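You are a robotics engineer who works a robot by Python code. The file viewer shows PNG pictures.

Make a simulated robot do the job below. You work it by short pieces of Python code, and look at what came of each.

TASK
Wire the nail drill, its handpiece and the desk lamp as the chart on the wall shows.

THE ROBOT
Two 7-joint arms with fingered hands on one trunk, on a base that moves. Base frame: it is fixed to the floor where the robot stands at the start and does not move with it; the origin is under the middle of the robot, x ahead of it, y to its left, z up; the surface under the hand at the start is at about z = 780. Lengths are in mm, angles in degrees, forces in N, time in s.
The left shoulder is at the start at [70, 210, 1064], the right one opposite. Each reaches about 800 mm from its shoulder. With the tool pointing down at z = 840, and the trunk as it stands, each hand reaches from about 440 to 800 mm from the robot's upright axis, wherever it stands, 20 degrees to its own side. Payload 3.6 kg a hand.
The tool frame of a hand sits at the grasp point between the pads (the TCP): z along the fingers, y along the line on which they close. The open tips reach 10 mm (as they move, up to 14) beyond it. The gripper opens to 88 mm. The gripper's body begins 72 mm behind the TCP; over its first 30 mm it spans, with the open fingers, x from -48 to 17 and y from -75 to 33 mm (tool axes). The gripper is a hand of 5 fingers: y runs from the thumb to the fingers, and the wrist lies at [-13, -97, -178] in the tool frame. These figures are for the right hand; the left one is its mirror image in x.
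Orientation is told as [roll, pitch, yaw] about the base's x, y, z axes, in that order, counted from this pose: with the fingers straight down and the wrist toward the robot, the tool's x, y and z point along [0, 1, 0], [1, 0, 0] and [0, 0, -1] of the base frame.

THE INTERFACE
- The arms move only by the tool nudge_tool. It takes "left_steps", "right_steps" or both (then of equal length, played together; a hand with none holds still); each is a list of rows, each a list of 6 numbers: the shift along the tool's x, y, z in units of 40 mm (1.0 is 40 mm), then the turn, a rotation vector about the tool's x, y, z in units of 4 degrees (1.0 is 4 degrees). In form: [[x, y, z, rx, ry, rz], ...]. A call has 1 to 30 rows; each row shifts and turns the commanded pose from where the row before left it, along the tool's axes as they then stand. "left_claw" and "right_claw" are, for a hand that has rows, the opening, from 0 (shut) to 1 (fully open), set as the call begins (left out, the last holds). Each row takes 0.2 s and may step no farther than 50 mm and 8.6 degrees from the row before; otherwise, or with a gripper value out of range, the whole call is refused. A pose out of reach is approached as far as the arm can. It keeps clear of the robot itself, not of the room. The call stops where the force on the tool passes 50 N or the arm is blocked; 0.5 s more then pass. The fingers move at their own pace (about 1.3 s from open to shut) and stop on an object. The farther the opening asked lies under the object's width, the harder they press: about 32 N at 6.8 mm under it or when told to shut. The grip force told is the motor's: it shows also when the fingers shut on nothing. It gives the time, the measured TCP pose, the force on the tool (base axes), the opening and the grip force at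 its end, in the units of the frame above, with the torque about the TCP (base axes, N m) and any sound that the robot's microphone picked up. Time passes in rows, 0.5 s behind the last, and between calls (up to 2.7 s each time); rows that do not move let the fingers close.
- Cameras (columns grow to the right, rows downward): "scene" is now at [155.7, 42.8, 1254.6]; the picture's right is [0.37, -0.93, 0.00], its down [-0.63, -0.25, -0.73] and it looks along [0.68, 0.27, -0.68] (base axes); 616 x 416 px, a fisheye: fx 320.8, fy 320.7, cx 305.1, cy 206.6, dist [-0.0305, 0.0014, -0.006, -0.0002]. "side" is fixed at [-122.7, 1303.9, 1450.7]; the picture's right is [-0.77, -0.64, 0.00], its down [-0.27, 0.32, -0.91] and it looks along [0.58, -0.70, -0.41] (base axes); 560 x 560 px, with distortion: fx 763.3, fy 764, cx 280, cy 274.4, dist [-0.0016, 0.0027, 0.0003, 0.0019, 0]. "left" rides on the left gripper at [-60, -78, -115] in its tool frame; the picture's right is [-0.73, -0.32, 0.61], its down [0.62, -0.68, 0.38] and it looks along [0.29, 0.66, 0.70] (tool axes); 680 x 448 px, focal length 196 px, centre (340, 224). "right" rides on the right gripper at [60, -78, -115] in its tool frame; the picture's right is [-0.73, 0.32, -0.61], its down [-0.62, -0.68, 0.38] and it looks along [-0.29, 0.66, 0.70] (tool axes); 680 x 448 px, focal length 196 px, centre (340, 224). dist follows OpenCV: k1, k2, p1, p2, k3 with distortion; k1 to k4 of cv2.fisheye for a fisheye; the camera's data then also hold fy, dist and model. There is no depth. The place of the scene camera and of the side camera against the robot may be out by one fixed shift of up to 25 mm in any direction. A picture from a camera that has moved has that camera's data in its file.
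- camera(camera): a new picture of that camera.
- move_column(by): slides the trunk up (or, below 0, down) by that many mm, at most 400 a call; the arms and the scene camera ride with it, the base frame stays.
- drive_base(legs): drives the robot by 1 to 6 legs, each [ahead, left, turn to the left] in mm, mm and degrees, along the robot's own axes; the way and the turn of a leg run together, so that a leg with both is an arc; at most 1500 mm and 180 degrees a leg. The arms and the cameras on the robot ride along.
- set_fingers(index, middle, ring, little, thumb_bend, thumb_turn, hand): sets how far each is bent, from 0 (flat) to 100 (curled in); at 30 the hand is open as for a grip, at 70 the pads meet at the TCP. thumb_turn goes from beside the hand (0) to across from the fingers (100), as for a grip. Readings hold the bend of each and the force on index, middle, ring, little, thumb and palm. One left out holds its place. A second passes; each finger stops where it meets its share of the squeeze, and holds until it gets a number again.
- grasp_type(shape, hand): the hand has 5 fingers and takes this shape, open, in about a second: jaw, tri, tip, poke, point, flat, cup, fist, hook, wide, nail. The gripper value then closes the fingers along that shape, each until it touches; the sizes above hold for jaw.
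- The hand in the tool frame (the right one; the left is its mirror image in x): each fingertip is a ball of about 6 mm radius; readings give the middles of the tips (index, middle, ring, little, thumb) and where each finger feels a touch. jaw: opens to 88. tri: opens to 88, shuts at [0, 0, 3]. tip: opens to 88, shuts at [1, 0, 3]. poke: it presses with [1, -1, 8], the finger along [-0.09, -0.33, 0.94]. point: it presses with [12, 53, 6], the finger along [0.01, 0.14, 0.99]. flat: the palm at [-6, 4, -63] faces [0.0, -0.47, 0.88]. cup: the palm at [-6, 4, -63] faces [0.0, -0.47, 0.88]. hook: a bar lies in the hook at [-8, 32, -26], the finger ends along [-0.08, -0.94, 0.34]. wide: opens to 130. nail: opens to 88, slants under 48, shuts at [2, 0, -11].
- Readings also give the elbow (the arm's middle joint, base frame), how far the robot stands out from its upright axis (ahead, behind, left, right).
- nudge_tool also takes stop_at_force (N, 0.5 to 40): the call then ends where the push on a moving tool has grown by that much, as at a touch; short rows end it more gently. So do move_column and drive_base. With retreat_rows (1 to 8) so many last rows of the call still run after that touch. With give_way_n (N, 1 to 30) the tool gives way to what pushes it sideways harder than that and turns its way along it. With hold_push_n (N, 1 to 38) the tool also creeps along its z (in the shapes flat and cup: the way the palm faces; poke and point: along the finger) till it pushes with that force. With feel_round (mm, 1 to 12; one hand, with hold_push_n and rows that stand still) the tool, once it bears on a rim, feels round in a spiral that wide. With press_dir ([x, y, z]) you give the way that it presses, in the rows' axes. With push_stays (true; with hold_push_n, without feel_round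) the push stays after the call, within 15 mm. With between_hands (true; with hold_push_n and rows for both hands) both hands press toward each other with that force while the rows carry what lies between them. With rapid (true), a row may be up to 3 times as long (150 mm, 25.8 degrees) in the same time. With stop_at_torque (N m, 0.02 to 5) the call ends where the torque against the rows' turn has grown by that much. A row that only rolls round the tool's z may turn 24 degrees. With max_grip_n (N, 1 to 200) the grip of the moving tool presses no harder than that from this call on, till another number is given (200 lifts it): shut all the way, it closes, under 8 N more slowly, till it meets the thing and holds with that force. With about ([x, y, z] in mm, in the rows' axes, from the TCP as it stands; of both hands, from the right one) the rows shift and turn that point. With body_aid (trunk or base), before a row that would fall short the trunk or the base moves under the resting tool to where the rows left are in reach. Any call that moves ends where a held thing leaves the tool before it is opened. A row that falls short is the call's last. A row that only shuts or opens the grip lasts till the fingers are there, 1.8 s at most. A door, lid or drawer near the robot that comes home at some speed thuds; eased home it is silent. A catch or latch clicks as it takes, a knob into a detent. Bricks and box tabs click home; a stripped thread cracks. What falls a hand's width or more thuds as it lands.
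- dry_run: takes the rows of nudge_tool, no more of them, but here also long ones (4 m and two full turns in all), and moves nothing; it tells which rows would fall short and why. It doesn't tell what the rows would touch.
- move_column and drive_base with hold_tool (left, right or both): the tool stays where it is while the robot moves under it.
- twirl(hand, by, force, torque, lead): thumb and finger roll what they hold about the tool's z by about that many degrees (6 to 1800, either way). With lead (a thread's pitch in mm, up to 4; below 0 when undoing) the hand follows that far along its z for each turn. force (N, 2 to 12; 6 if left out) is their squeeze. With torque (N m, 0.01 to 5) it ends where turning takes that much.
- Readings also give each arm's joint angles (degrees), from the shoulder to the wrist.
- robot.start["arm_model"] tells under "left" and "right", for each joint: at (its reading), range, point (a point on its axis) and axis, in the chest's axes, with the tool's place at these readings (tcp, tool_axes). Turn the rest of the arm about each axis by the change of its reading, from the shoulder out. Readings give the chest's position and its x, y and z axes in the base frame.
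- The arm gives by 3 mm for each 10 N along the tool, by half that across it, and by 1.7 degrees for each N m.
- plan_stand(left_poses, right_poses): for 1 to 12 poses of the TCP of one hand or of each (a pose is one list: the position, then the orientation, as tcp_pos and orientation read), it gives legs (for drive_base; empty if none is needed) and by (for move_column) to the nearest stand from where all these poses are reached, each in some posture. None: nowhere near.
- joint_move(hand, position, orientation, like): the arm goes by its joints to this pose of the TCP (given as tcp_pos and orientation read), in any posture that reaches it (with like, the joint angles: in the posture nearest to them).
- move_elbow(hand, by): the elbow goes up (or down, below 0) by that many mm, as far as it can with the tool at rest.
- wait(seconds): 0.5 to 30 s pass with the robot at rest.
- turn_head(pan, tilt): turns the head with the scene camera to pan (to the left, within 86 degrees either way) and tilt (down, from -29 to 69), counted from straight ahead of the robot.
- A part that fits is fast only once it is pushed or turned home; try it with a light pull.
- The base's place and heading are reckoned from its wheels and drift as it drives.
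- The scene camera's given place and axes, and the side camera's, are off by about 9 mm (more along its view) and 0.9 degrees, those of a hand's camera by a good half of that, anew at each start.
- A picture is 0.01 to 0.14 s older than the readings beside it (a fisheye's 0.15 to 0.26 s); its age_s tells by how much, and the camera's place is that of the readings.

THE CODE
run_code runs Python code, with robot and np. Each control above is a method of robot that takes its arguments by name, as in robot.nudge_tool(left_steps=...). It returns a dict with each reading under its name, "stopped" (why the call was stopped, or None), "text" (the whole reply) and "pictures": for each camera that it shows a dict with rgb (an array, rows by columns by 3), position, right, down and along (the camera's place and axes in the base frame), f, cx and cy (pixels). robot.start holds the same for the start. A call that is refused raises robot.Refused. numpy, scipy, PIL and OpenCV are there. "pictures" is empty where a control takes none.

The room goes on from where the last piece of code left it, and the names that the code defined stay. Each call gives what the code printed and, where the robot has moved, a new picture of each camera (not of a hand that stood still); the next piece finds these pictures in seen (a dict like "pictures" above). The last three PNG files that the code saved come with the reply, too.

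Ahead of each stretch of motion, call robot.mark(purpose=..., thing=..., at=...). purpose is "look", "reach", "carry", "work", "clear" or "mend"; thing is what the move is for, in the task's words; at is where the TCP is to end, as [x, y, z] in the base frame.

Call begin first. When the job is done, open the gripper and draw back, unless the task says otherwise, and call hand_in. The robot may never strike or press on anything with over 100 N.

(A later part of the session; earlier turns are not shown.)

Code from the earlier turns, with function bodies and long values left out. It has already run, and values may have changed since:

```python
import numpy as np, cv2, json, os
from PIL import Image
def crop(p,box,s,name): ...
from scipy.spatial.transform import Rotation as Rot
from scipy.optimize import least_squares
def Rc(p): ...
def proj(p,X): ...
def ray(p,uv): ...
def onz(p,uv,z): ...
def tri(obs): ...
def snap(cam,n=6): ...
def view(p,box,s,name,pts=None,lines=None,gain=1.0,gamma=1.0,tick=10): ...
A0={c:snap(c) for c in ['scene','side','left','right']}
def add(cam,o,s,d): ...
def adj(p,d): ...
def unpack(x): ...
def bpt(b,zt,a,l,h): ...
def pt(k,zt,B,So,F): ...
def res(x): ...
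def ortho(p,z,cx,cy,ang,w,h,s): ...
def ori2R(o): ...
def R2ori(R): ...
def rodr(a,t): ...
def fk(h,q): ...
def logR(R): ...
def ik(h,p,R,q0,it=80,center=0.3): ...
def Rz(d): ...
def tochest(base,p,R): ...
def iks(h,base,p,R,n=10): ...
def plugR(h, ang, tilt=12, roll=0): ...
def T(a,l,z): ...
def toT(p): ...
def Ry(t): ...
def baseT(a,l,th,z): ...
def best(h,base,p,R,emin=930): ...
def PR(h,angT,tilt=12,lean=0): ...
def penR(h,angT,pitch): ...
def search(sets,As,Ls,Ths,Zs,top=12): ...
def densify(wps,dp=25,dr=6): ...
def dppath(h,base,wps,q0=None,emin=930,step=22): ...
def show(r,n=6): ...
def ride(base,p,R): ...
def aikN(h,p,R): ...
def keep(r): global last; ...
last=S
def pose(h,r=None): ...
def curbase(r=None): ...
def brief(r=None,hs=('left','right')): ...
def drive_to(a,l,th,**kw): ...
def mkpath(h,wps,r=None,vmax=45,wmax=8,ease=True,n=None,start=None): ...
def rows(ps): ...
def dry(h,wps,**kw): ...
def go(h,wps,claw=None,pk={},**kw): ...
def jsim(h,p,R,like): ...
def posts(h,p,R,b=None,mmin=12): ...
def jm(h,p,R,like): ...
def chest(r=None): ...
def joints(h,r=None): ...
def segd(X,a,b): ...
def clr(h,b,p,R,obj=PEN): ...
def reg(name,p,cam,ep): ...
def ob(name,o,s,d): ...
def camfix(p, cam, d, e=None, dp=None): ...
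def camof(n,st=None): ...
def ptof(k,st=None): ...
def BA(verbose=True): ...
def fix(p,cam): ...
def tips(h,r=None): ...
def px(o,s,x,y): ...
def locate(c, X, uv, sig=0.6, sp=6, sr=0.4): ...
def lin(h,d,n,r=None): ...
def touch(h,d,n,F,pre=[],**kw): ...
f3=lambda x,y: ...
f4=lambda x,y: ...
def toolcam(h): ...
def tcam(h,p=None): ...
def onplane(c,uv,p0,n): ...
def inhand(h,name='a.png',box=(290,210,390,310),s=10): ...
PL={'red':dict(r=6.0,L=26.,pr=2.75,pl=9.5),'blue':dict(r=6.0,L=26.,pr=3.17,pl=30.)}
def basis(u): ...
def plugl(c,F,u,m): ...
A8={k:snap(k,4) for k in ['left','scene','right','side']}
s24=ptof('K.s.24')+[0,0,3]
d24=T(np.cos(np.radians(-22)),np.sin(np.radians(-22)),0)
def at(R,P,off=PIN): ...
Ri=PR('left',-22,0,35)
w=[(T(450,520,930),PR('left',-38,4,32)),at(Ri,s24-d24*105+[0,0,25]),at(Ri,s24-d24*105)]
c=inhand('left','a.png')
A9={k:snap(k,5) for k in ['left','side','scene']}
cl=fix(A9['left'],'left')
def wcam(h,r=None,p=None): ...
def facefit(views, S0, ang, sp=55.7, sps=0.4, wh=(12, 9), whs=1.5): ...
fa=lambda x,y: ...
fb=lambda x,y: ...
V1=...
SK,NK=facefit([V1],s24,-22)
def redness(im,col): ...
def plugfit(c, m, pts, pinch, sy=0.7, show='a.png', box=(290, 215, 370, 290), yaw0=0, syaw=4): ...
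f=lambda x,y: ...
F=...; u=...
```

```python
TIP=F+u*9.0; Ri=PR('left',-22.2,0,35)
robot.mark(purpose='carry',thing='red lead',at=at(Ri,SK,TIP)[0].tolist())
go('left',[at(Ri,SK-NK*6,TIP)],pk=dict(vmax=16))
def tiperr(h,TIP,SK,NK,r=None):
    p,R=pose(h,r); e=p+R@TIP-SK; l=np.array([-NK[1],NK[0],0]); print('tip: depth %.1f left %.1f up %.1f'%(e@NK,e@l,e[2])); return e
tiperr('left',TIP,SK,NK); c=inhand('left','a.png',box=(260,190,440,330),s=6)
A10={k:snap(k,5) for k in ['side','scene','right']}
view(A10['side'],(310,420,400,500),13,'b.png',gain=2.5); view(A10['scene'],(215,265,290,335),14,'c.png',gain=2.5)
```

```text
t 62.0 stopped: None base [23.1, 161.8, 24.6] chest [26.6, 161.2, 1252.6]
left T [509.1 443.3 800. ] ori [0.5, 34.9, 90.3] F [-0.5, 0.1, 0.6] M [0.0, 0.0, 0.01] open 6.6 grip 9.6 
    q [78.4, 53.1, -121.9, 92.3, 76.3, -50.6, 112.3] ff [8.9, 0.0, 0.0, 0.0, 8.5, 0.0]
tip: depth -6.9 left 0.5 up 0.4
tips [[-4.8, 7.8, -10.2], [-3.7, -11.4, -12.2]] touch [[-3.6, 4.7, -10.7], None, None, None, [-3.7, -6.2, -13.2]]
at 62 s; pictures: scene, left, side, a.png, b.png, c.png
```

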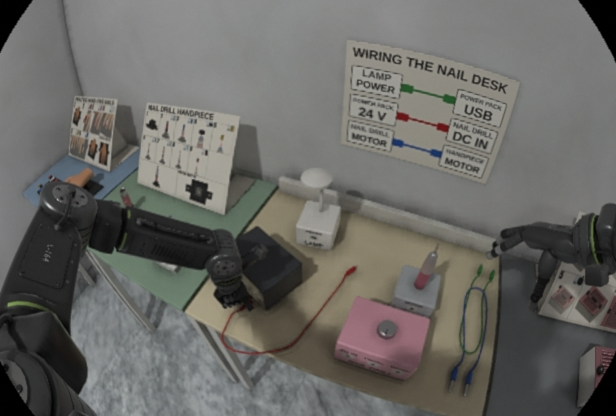

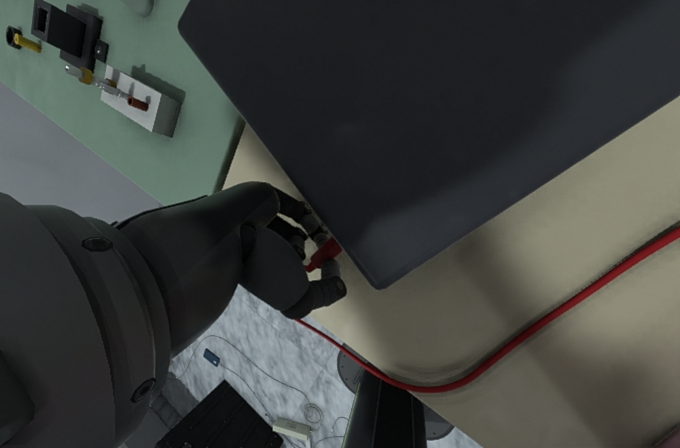

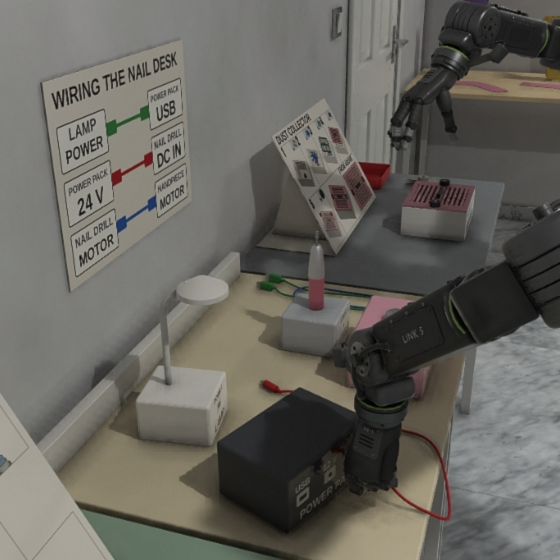

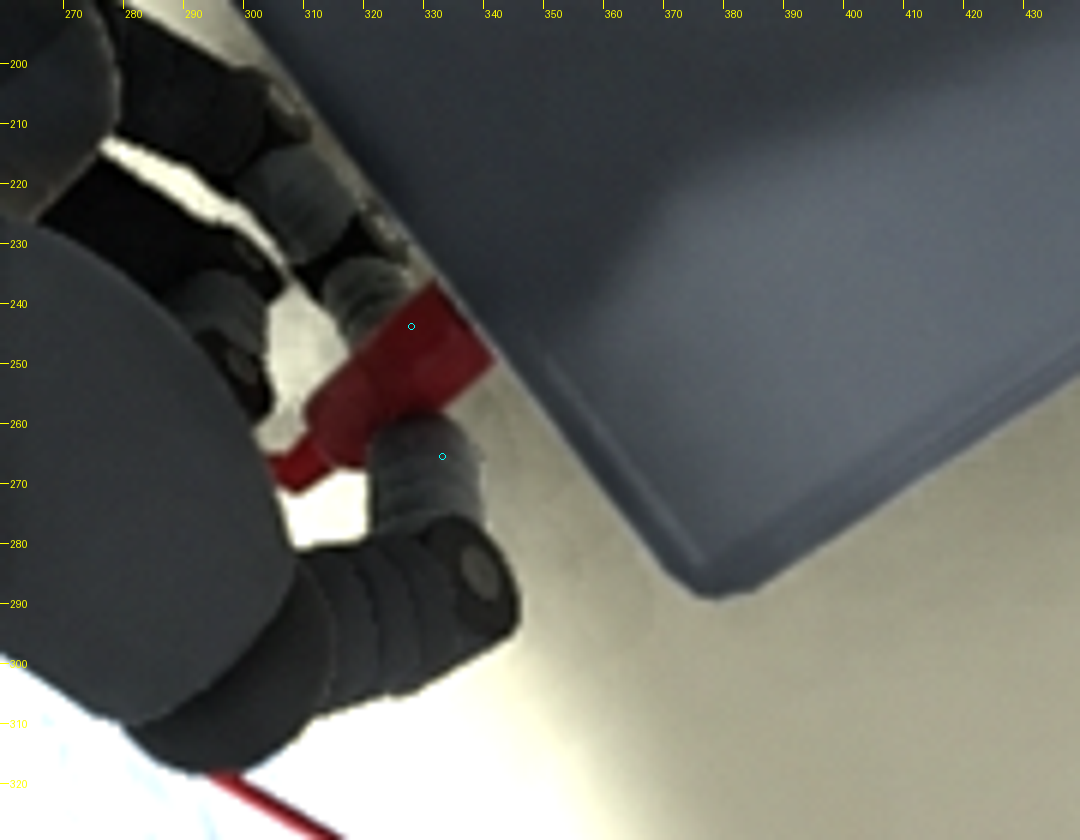

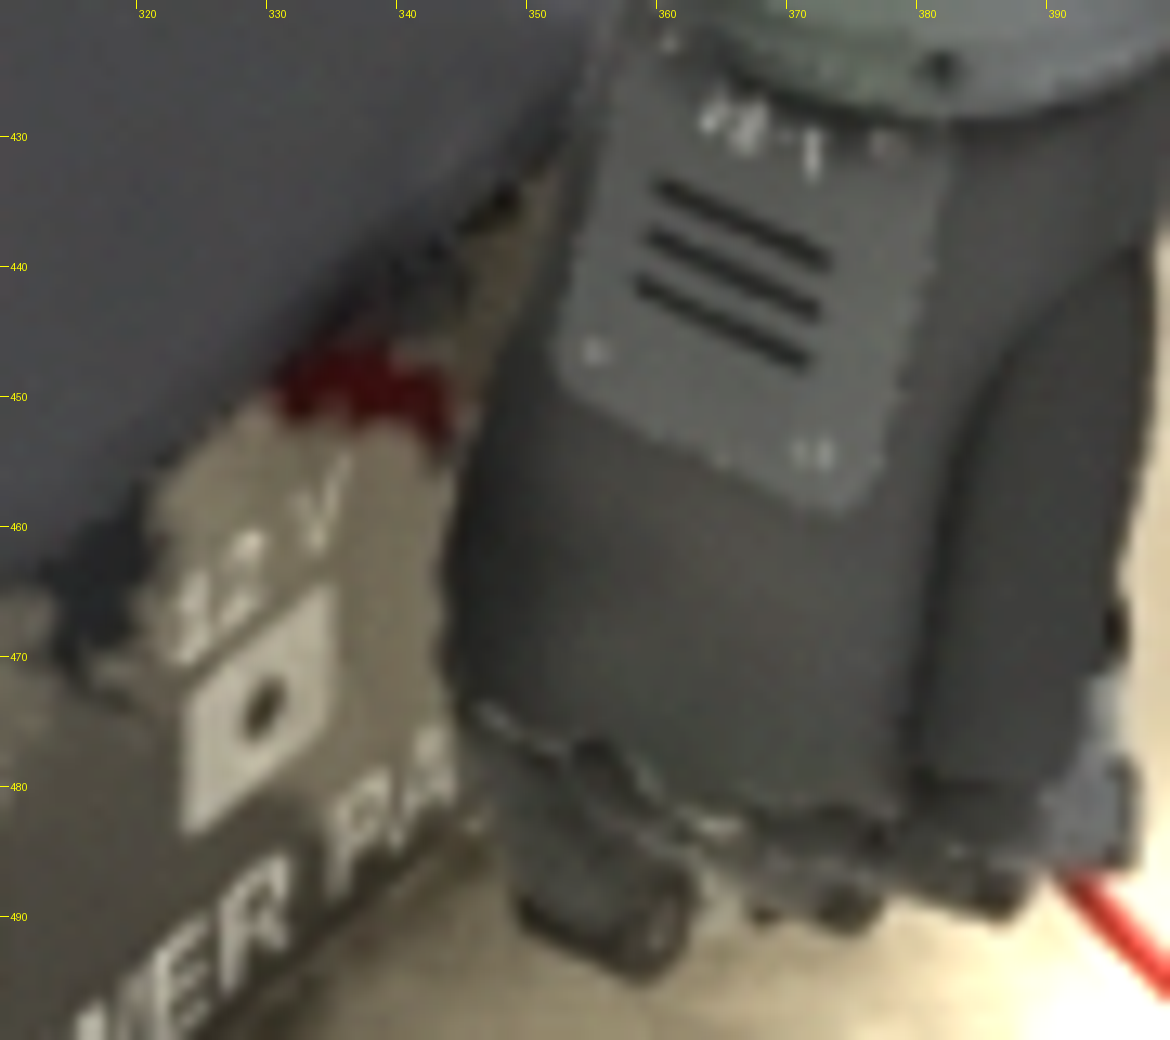

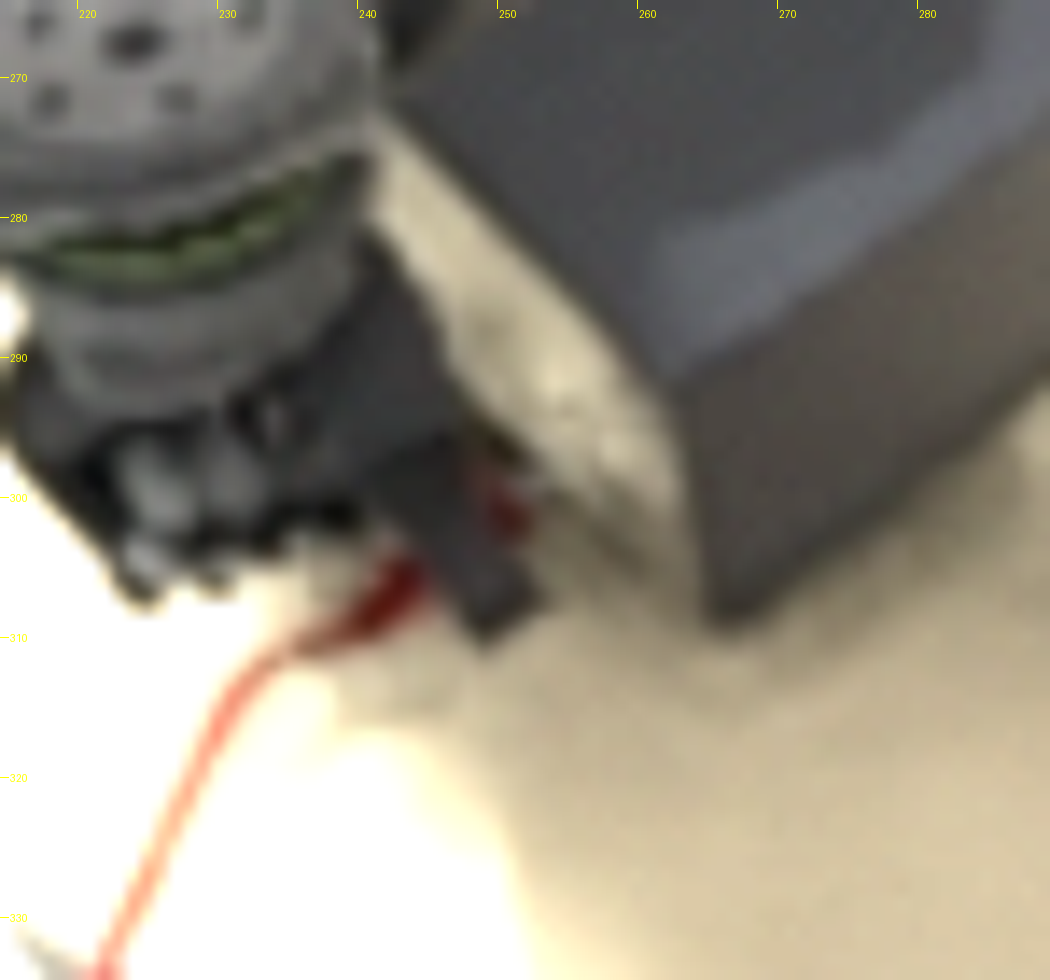

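```python
robot.mark(purpose='work',thing='red lead',at=at(Ri,SK+NK*9,TIP)[0].tolist())
r=touch('left',NK*10.5,12,2.5); tiperr('left',TIP,SK,NK); print(r.get('left_touch'),[l for l in r['text'].split('\n') if 'heard' in l])
c=inhand('left','a.png',box=(260,190,440,330),s=6)
```

```text
t 65.0 stopped: stopped in row 12 (left hand): the force on the tool changed by as much as was asked; the commanded pose now lies on the row's line, as far along as the tool got base [23.1, 161.8, 24.6] chest [26.2, 161.3, 1252.6]
left T [517.  440.2 800.9] ori [0.3, 34.9, 90.2] F [-1.3, 0.2, 0.7] M [0.02, -0.03, 0.04] open 6.6 grip 9.5 
    q [78.2, 52.1, -121.3, 91.1, 77.0, -50.9, 111.8] ff [8.9, 0.0, 0.0, 0.1, 8.3, 0.0]
tip: depth 1.5 left 0.5 up 1.3
[[-4.0, 5.3, -11.2], None, None, None, [-2.9, -7.4, -13.2]] []
tips [[-4.8, 7.8, -10.2], [-3.7, -11.4, -12.2]] touch [[-4.0, 5.3, -11.2], None, None, None, [-2.9, -7.4, -13.2]]
at 65 s; pictures: scene, left, side, a.png
```

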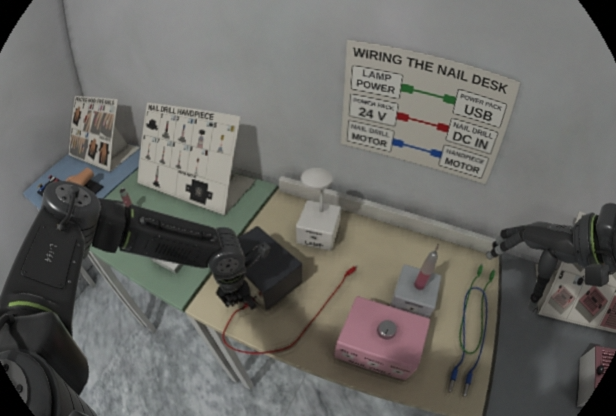

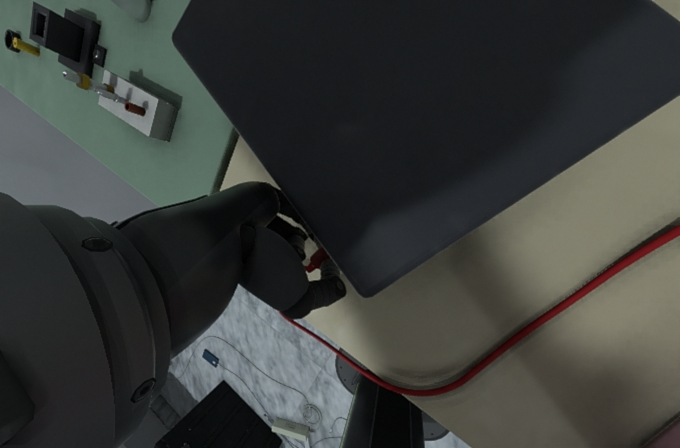

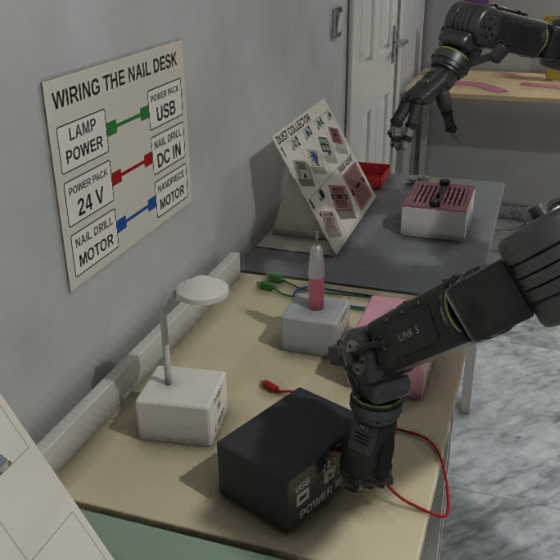

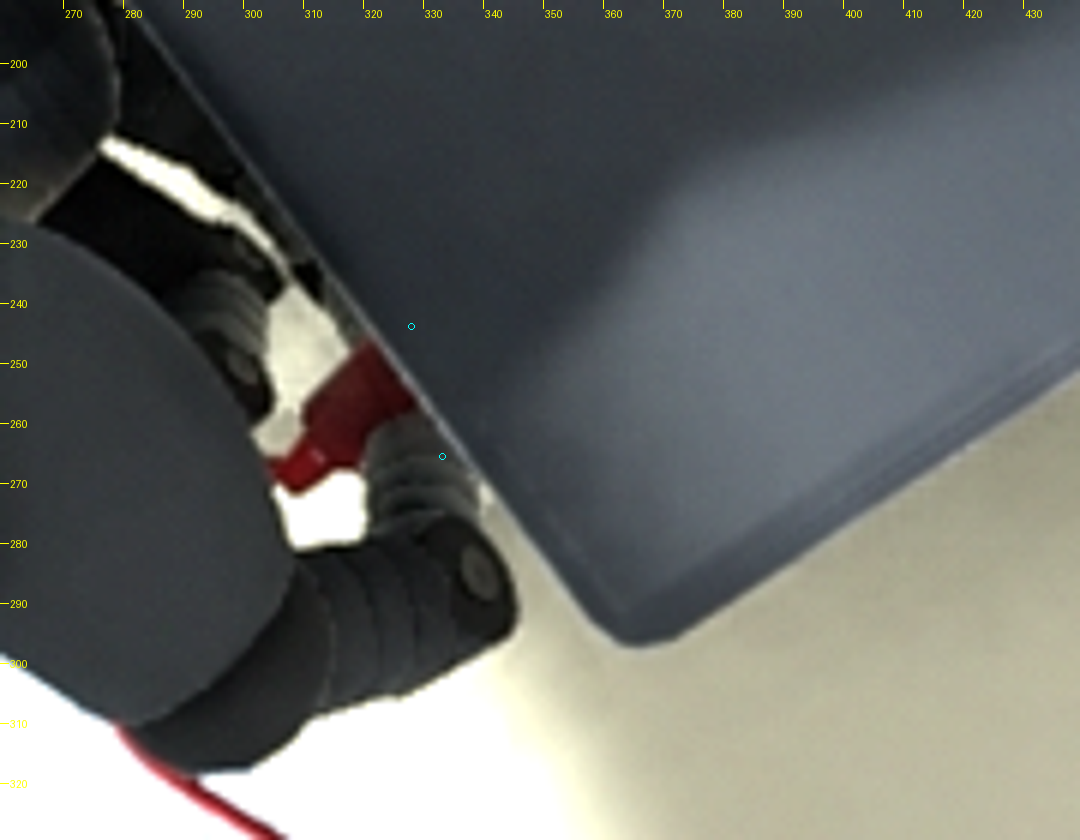

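```python
Rv=PR('right',130,0); w=[(T(525,230,1010),Rv),(T(535,300,900),Rv),(T(535,302,822),Rv)]
show(dppath('right',curbase(),[pose('right')]+w,np.array(last['right_joint angles'])),4); r=dry('right',w)
if 'every row' in r['text']:
    robot.mark(purpose='look',thing='24 V socket',at=w[-1][0].tolist())
    keep(robot.grasp_type(shape='nail',hand='right'))
    go('right',w,claw=0.28,pk=dict(vmax=40)); brief(None,('left',))
    B1=snap('right',8); cr=wcam('right',p=B1); uv=proj(cr,SK)[0]; print(uv)
    u0,v0=int(uv[0]),int(uv[1]); view(cr,(u0-45,v0-45,u0+45,v0+45),12,'a.png',gain=2.5,gamma=.8,tick=5)
```

```text
margin -98.7
[[ 159    2  173  124 -111  -34  103]
 [  93   38  -98  123   61  -58  -57]
 [  94    8 -116  103   47  -50  -81]
 [  70    0 -114   79   32  -46  -74]]
13 rows: every row is in reach
right fingertips at the last pose, as now bent (base frame): [[405.0, 525.0, 821.0], [418.0, 519.0, 820.0], [430.0, 513.0, 823.0], [440.0, 505.0, 839.0], [362.0, 435.0, 822.0]]
t 70.1 stopped: None base [23.1, 161.8, 24.6] chest [25.9, 163.5, 1251.4]
right T [537.1 302.3 823.4] ori [0.1, -0.1, 61.7] F [0.3, 0.9, 0.0] M [0.02, 0.0, -0.01] open 24.7 grip 0.1 
    q [60.8, 4.0, -101.3, 80.8, 27.9, -51.6, 63.2] ff [0.1, 0.0, 0.1, 0.1, 0.1, 0.1]
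t 70.1 stopped: None base [23.1, 161.8, 24.6] chest [25.9, 163.5, 1251.4]
left T [516.4 441.8 799.3] ori [0.3, 34.9, 90.3] F [-2.4, -0.3, -0.7] M [-0.03, 0.03, 0.01] open 5.7 grip 10.2 
    q [78.2, 52.1, -121.3, 91.2, 76.9, -50.9, 112.0] ff [9.5, 0.0, 0.1, 0.0, 8.5, 0.0]
[284.18 131.07]
at 70 s; pictures: scene, right, side, a.png
```

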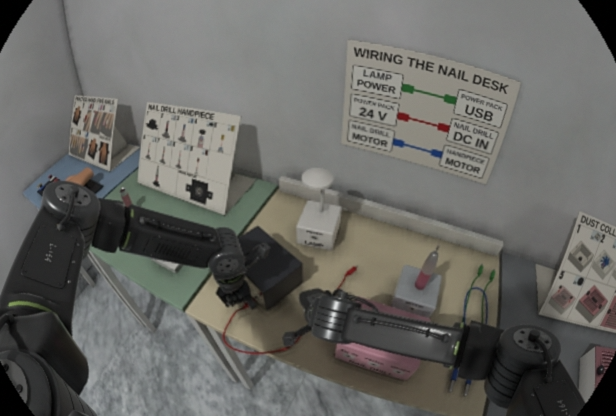

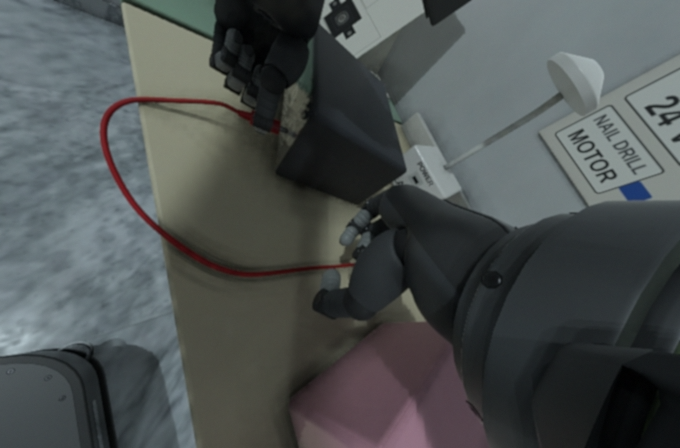

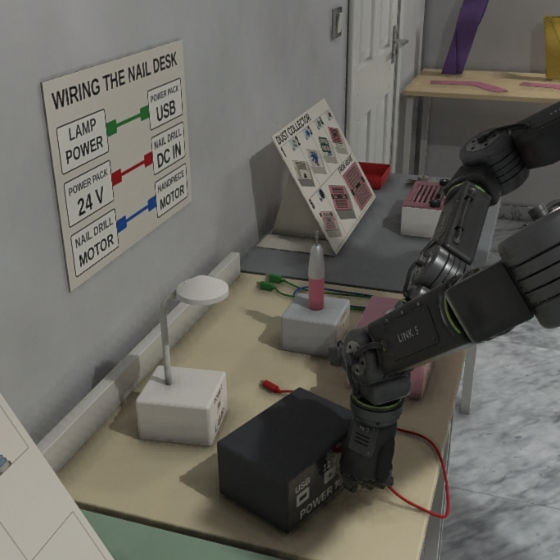

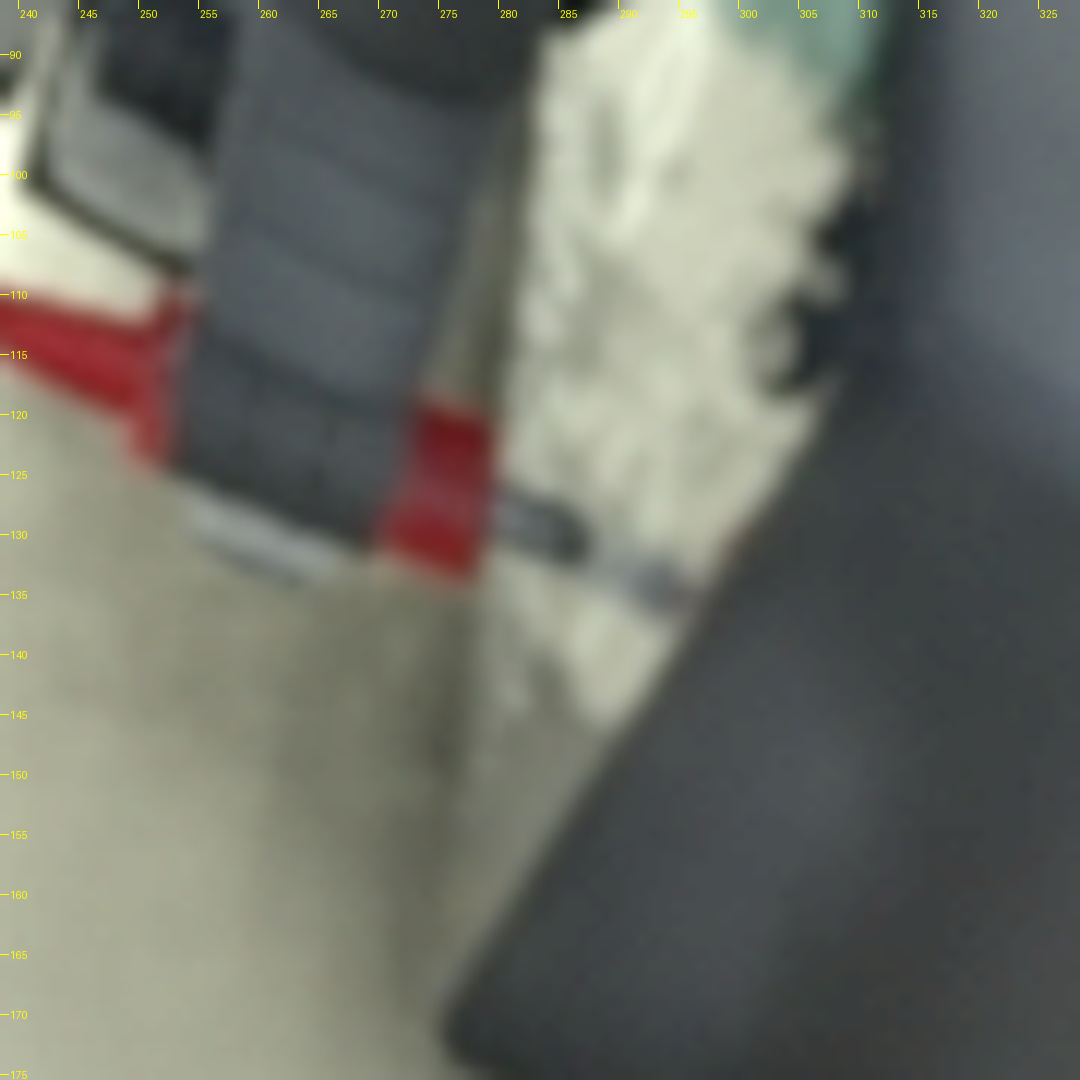

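```python
view(cr,(255,0,425,220),6,'a.png',gain=3,gamma=.8,tick=10)
g=cr['rgb'][70:160,265:320].astype(float).mean(2); g=np.clip((g-50)/45,0,1)*255; Image.fromarray(g.astype(np.uint8)).resize((55*13,90*13),Image.BICUBIC).save('b.png')
c=inhand('left','c.png',box=(160,0,680,330),s=2.6)
```

```text
tips [[-4.5, 7.3, -10.3], [-3.9, -12.8, -11.6]] touch [[-4.9, 4.4, -10.8], None, None, None, [-4.1, -7.4, -12.8]]
at 70 s; pictures: a.png, b.png, c.png
```

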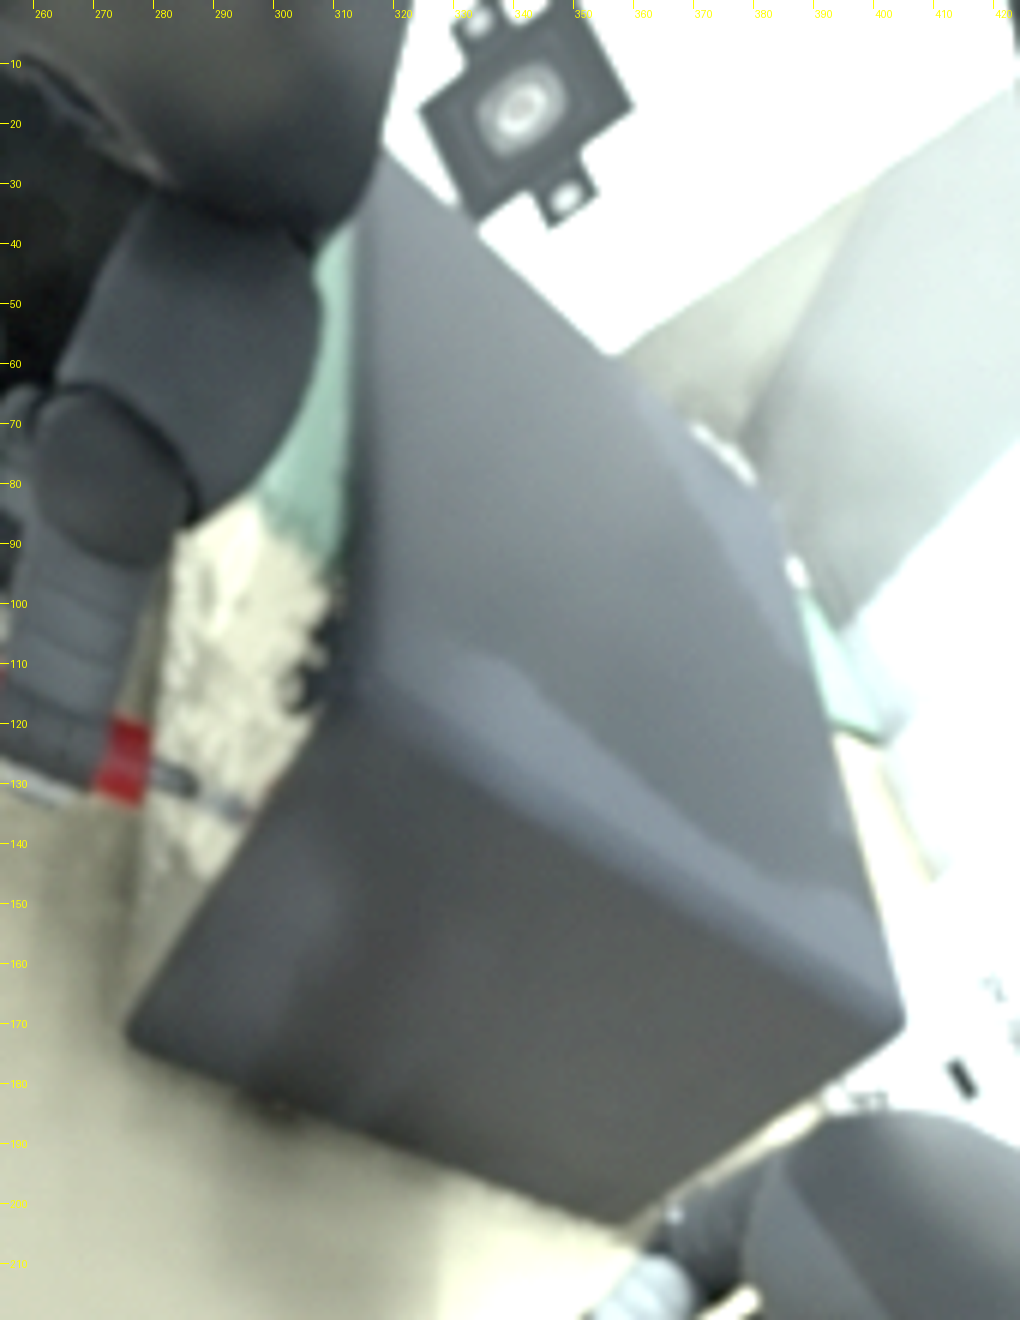

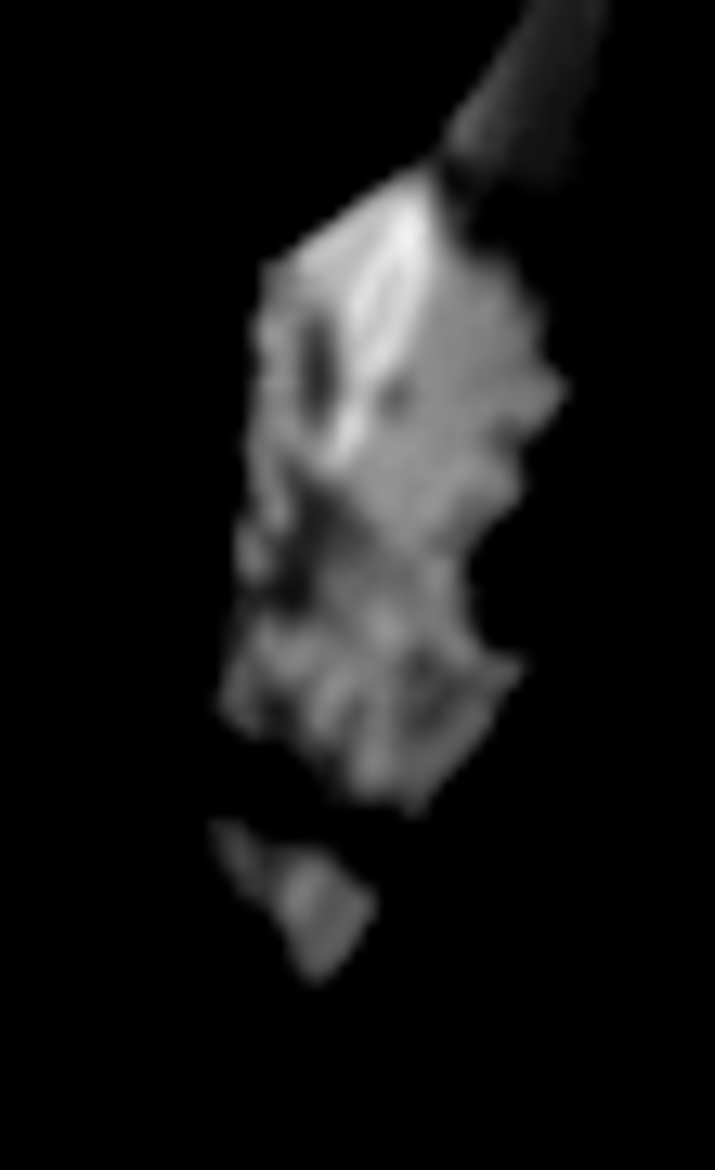

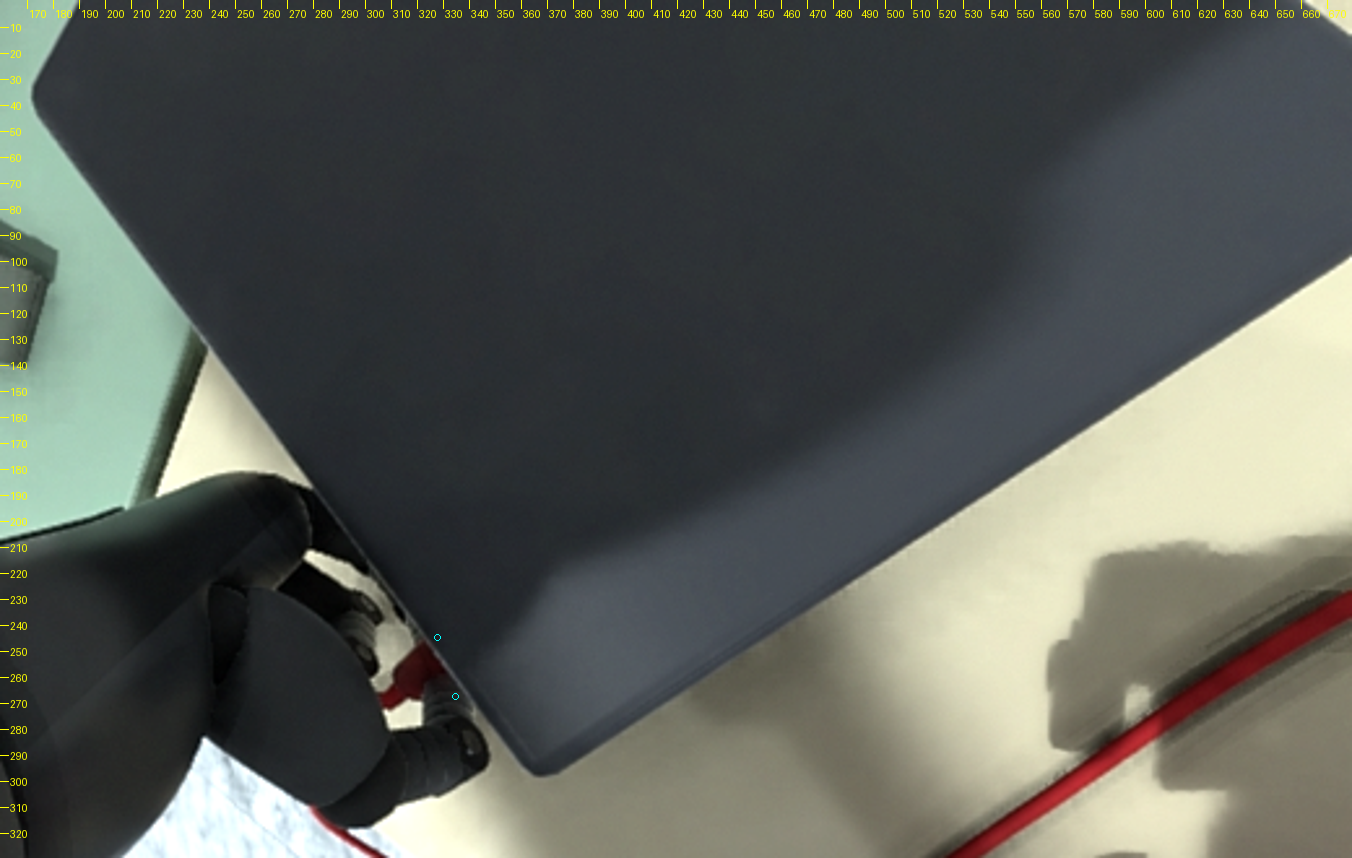

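```python
from scipy.ndimage import map_coordinates, gaussian_filter
def sil(cpos,dims,rad,n=14):
    # box frame: x inward from the front face (0..D), y left, z up from the desk. returns edge samples (point on the edge's axis as fractions, direction)
    D,W,H=dims; lo=np.array([0,-W/2,0.]); hi=np.array([D,W/2,H]); out=[]
    for ax in range(3):
        o=[i for i in range(3) if i!=ax]
        for s0 in(0,1):
            for s1 in(0,1):
                vis=[(cpos[i]>hi[i]) if s else (cpos[i]<lo[i]) for i,s in zip(o,(s0,s1))]
                if vis[0]!=vis[1]: out+=[(ax,o,s0,s1,t) for t in np.linspace(.06,.94,n)]
    return out
def silpts(cpos,dims,rad,smp):
    D,W,H=dims; lo=np.array([0,-W/2,0.])+rad; hi=np.array([D,W/2,H])-rad; P=np.zeros((len(smp),3)); E=np.zeros_like(P); Nn=np.zeros_like(P)
    for j,(ax,o,s0,s1,t) in enumerate(smp):
        P[j,ax]=lo[ax]+t*(hi[ax]-lo[ax]); E[j,ax]=1
        for i,s in zip(o,(s0,s1)): P[j,i]=hi[i] if s else lo[i]; Nn[j,i]=1 if s else -1
    n=np.cross(P-cpos,E); n/=np.linalg.norm(n,axis=1)[:,None]; n*=np.sign((n*Nn).sum(1))[:,None]
    return P+rad*n,E,n
def boxframe(x):
    Q=Rot.from_rotvec(np.radians([x[4],x[5],0])).as_matrix()@Rz(x[3]+21.8); return np.array(x[:3]),Q
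def edgemeas(c,x,dims,rad,rng_,n=14,thr=2.0):
    O,Q=boxframe(x); cp=Q.T@(c['position']-O); smp=sil(cp,dims,rad,n); P,E,N=silpts(cp,dims,rad,smp)
    Pw=P@Q.T+O; ok=((Pw-c['position'])@c['along'])>20; uv=proj(c,Pw); t=proj(c,(P+E)@Q.T+O)-uv; t/=np.linalg.norm(t,axis=1)[:,None]; nn=np.c_[-t[:,1],t[:,0]]
    im=np.sqrt(c['rgb'].astype(float)*255); H,W=im.shape[:2]; s=np.arange(-rng_,rng_+.01,.25); res_=[]
    for j in range(len(smp)):
        if not(ok[j] and 4<uv[j,0]<W-5 and 4<uv[j,1]<H-5): continue
        pr=0
        for k in(-2,-1,0,1,2):
            q=uv[j]+s[:,None]*nn[j]+k*t[j]; pr=pr+np.stack([map_coordinates(im[...,ch],[q[:,1],q[:,0]],order=1,mode='nearest') for ch in range(3)],1)/5
        g=np.linalg.norm(np.gradient(gaussian_filter(pr,(2.5,0)),.25,axis=0),axis=1); i=g.argmax()
        if g[i]>thr*3 and 1<i<len(s)-2:
            d=(g[i-1]-g[i+1])/(2*(g[i-1]-2*g[i]+g[i+1])-1e-9); res_.append((smp[j],uv[j]+(s[i]+.25*d)*nn[j],nn[j]))
    return res_
BOX={'K':dict(dims=np.array([120,170,82.]),rad=3.,sz=38.,sp=55.7),'P':dict(dims=np.array([120,170,88.]),rad=3.,sz=38.,sp=55.7),'G':dict(dims=np.array([100,100,69.]),rad=3.,sz=42.,sp=0),'L':dict(dims=np.array([110,100,69.]),rad=3.,sz=42.,sp=0)}
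def boxfit(k,views,shape=False,rngs=(6,3,2),sp_=8,quiet=False):
    # views: list of dict(c=camera, x=pose [front-bottom-centre xyz, angle, 2 tilts], f=[(socket index left, kind, uv)], skip=fn)
    B=BOX[k]; g0=np.r_[B['dims'],B['rad'],B['sz'],B['sp'],B.get('w',12.1),B.get('h',8.65),B.get('pr',.3)]; X0=[np.array(v['x'],float) for v in views]; x=np.r_[g0,np.concatenate(X0)]
    gs=np.array([2,2,2,1.5,2,.4,1,1,.5])*(1 if shape else 1e-3)
    for rg in rngs:
        Ms=[[m for m in edgemeas(v['c'],x[9+6*j:15+6*j],x[:3],x[3],rg) if not v.get('skip',lambda m:False)(m)] for j,v in enumerate(views)]
        def rs(x):
            r=[(x[:9]-g0)/gs]
            for j,v in enumerate(views):
                xx=x[9+6*j:15+6*j]; O,Q=boxframe(xx); c=v['c']
                if Ms[j]:
                    P=silpts(Q.T@(c['position']-O),x[:3],x[3],[m[0] for m in Ms[j]])[0]; r.append(((proj(c,P@Q.T+O)-[m[1] for m in Ms[j]])*[m[2] for m in Ms[j]]).sum(1)/.6)
                for i,kd,uv in v.get('f',[]):
                    o={'c':(0,0,.3),'tl':(1,1,0),'bl':(1,-1,0),'tr':(-1,1,0),'br':(-1,-1,0)}[kd]
                    r.append((proj(c,O+Q@[-x[8]-o[2],i*x[5]+o[0]*x[6],x[4]+o[1]*x[7]])[0]-uv)/(.2 if kd=='c' else .6))
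                r.append((xx-X0[j]*[1,1,1,1,0,0])/[sp_,sp_,sp_,3,.4,.4])
            return np.concatenate(r)
        s=least_squares(rs,x,loss='cauchy'); x=s.x
    sd_=np.sqrt(np.diag(np.linalg.inv(s.jac.T@s.jac)))
    if shape: B.update(dims=x[:3],rad=x[3],sz=x[4],sp=x[5],w=x[6],h=x[7],pr=x[8]); print('shape',x[:9],sd_[:9])
    for j,v in enumerate(views):
        v['x']=x[9+6*j:15+6*j]; v['M']=Ms[j]
        if not quiet: print(' view',j,'n',len(Ms[j]),toT(v['x'][:3]),v['x'][3:],'sd',sd_[9+6*j:13+6*j])
    return views
def sock(k,x,i): O,Q=boxframe(x); return O+Q@[0,i*BOX[k]['sp'],BOX[k]['sz']],Q[:,0]
def boxdraw(k,v,box,s,name,gain=2,extra=None):
    B=BOX[k]; O,Q=boxframe(v['x']); c=v['c']; cp=Q.T@(c['position']-O); smp=sil(cp,B['dims'],B['rad'],2); P=silpts(cp,B['dims'],B['rad'],smp)[0]@Q.T+O
    L=[proj(c,np.linspace(P[i],P[i+1],8)) for i in range(0,len(P),2) if min((P[i:i+2]-c['position'])@c['along'])>10]; t=np.linspace(0,6.3,20)
    for i in((-1,0,1) if B['sp'] else (0,)): L.append(proj(c,sock(k,v['x'],i)[0]+np.c_[0*t,3.2*np.cos(t),3.2*np.sin(t)]@Q.T))
    view(c,box,s,name,lines=L+(extra or []),pts=[m[1] for m in v['M']] or None,gain=gain,gamma=.8)
lK=np.array([-NK[1],NK[0],0]); xK=np.r_[SK+lK*55.7-[0,0,38],-22.2,0,0]
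V1[0]['rgb']=A9['left']['rgb']
cn=wcam('left',p=c)
vs=[dict(c=V1[0],x=xK,f=[(i-1,k_,uv) for i,k_,uv in V1[1]]),dict(c=cn,x=xK),dict(c=fix(A8['left'],'left'),x=xK+np.r_[T(3,0,0),0,0,0]),dict(c=cr,x=xK+np.r_[T(3,0,0),0,0,0]),
 dict(c=fix(A0['side'],'side'),x=xK+np.r_[T(9,0,-2),0,0,0],f=[(1,'c',px((125,260),4.2,747,995)),(0,'c',px((125,260),4.2,861,901)),(-1,'c',px((125,260),4.2,966,813))])]
boxfit('K',vs,shape=True,rngs=(8,4,2,2))
boxdraw('K',vs[3],(255,0,425,220),6,'a.png',3); boxdraw('K',vs[1],(160,0,680,330),2.6,'b.png'); boxdraw('K',vs[0],(290,0,680,230),3.4,'c.png')
```

```text
shape [118.42 169.58  84.16   2.75  40.81  55.46  12.06   8.59   0.59] [0.89 1.04 0.75 1.   0.66 0.35 0.17 0.22 0.35]
 view 0 n 27 [562.89 489.06 774.82] [-22.11   0.1   -0.47] sd [0.35 0.43 1.07 0.12]
 view 1 n 29 [563.03 489.93 774.84] [-22.24  -0.08   0.04] sd [0.68 0.49 1.06 0.13]
 view 2 n 84 [569.1  491.29 772.61] [-22.06   0.24  -0.15] sd [0.64 0.33 2.09 0.2 ]
 view 3 n 65 [569.19 491.78 778.  ] [-21.99   0.06   0.03] sd [0.48 1.39 1.1  0.34]
 view 4 n 84 [572.87 489.1  772.54] [-21.89   0.13   0.05] sd [2.84 3.75 3.98 0.2 ]
at 70 s; pictures: a.png, b.png, c.png
```

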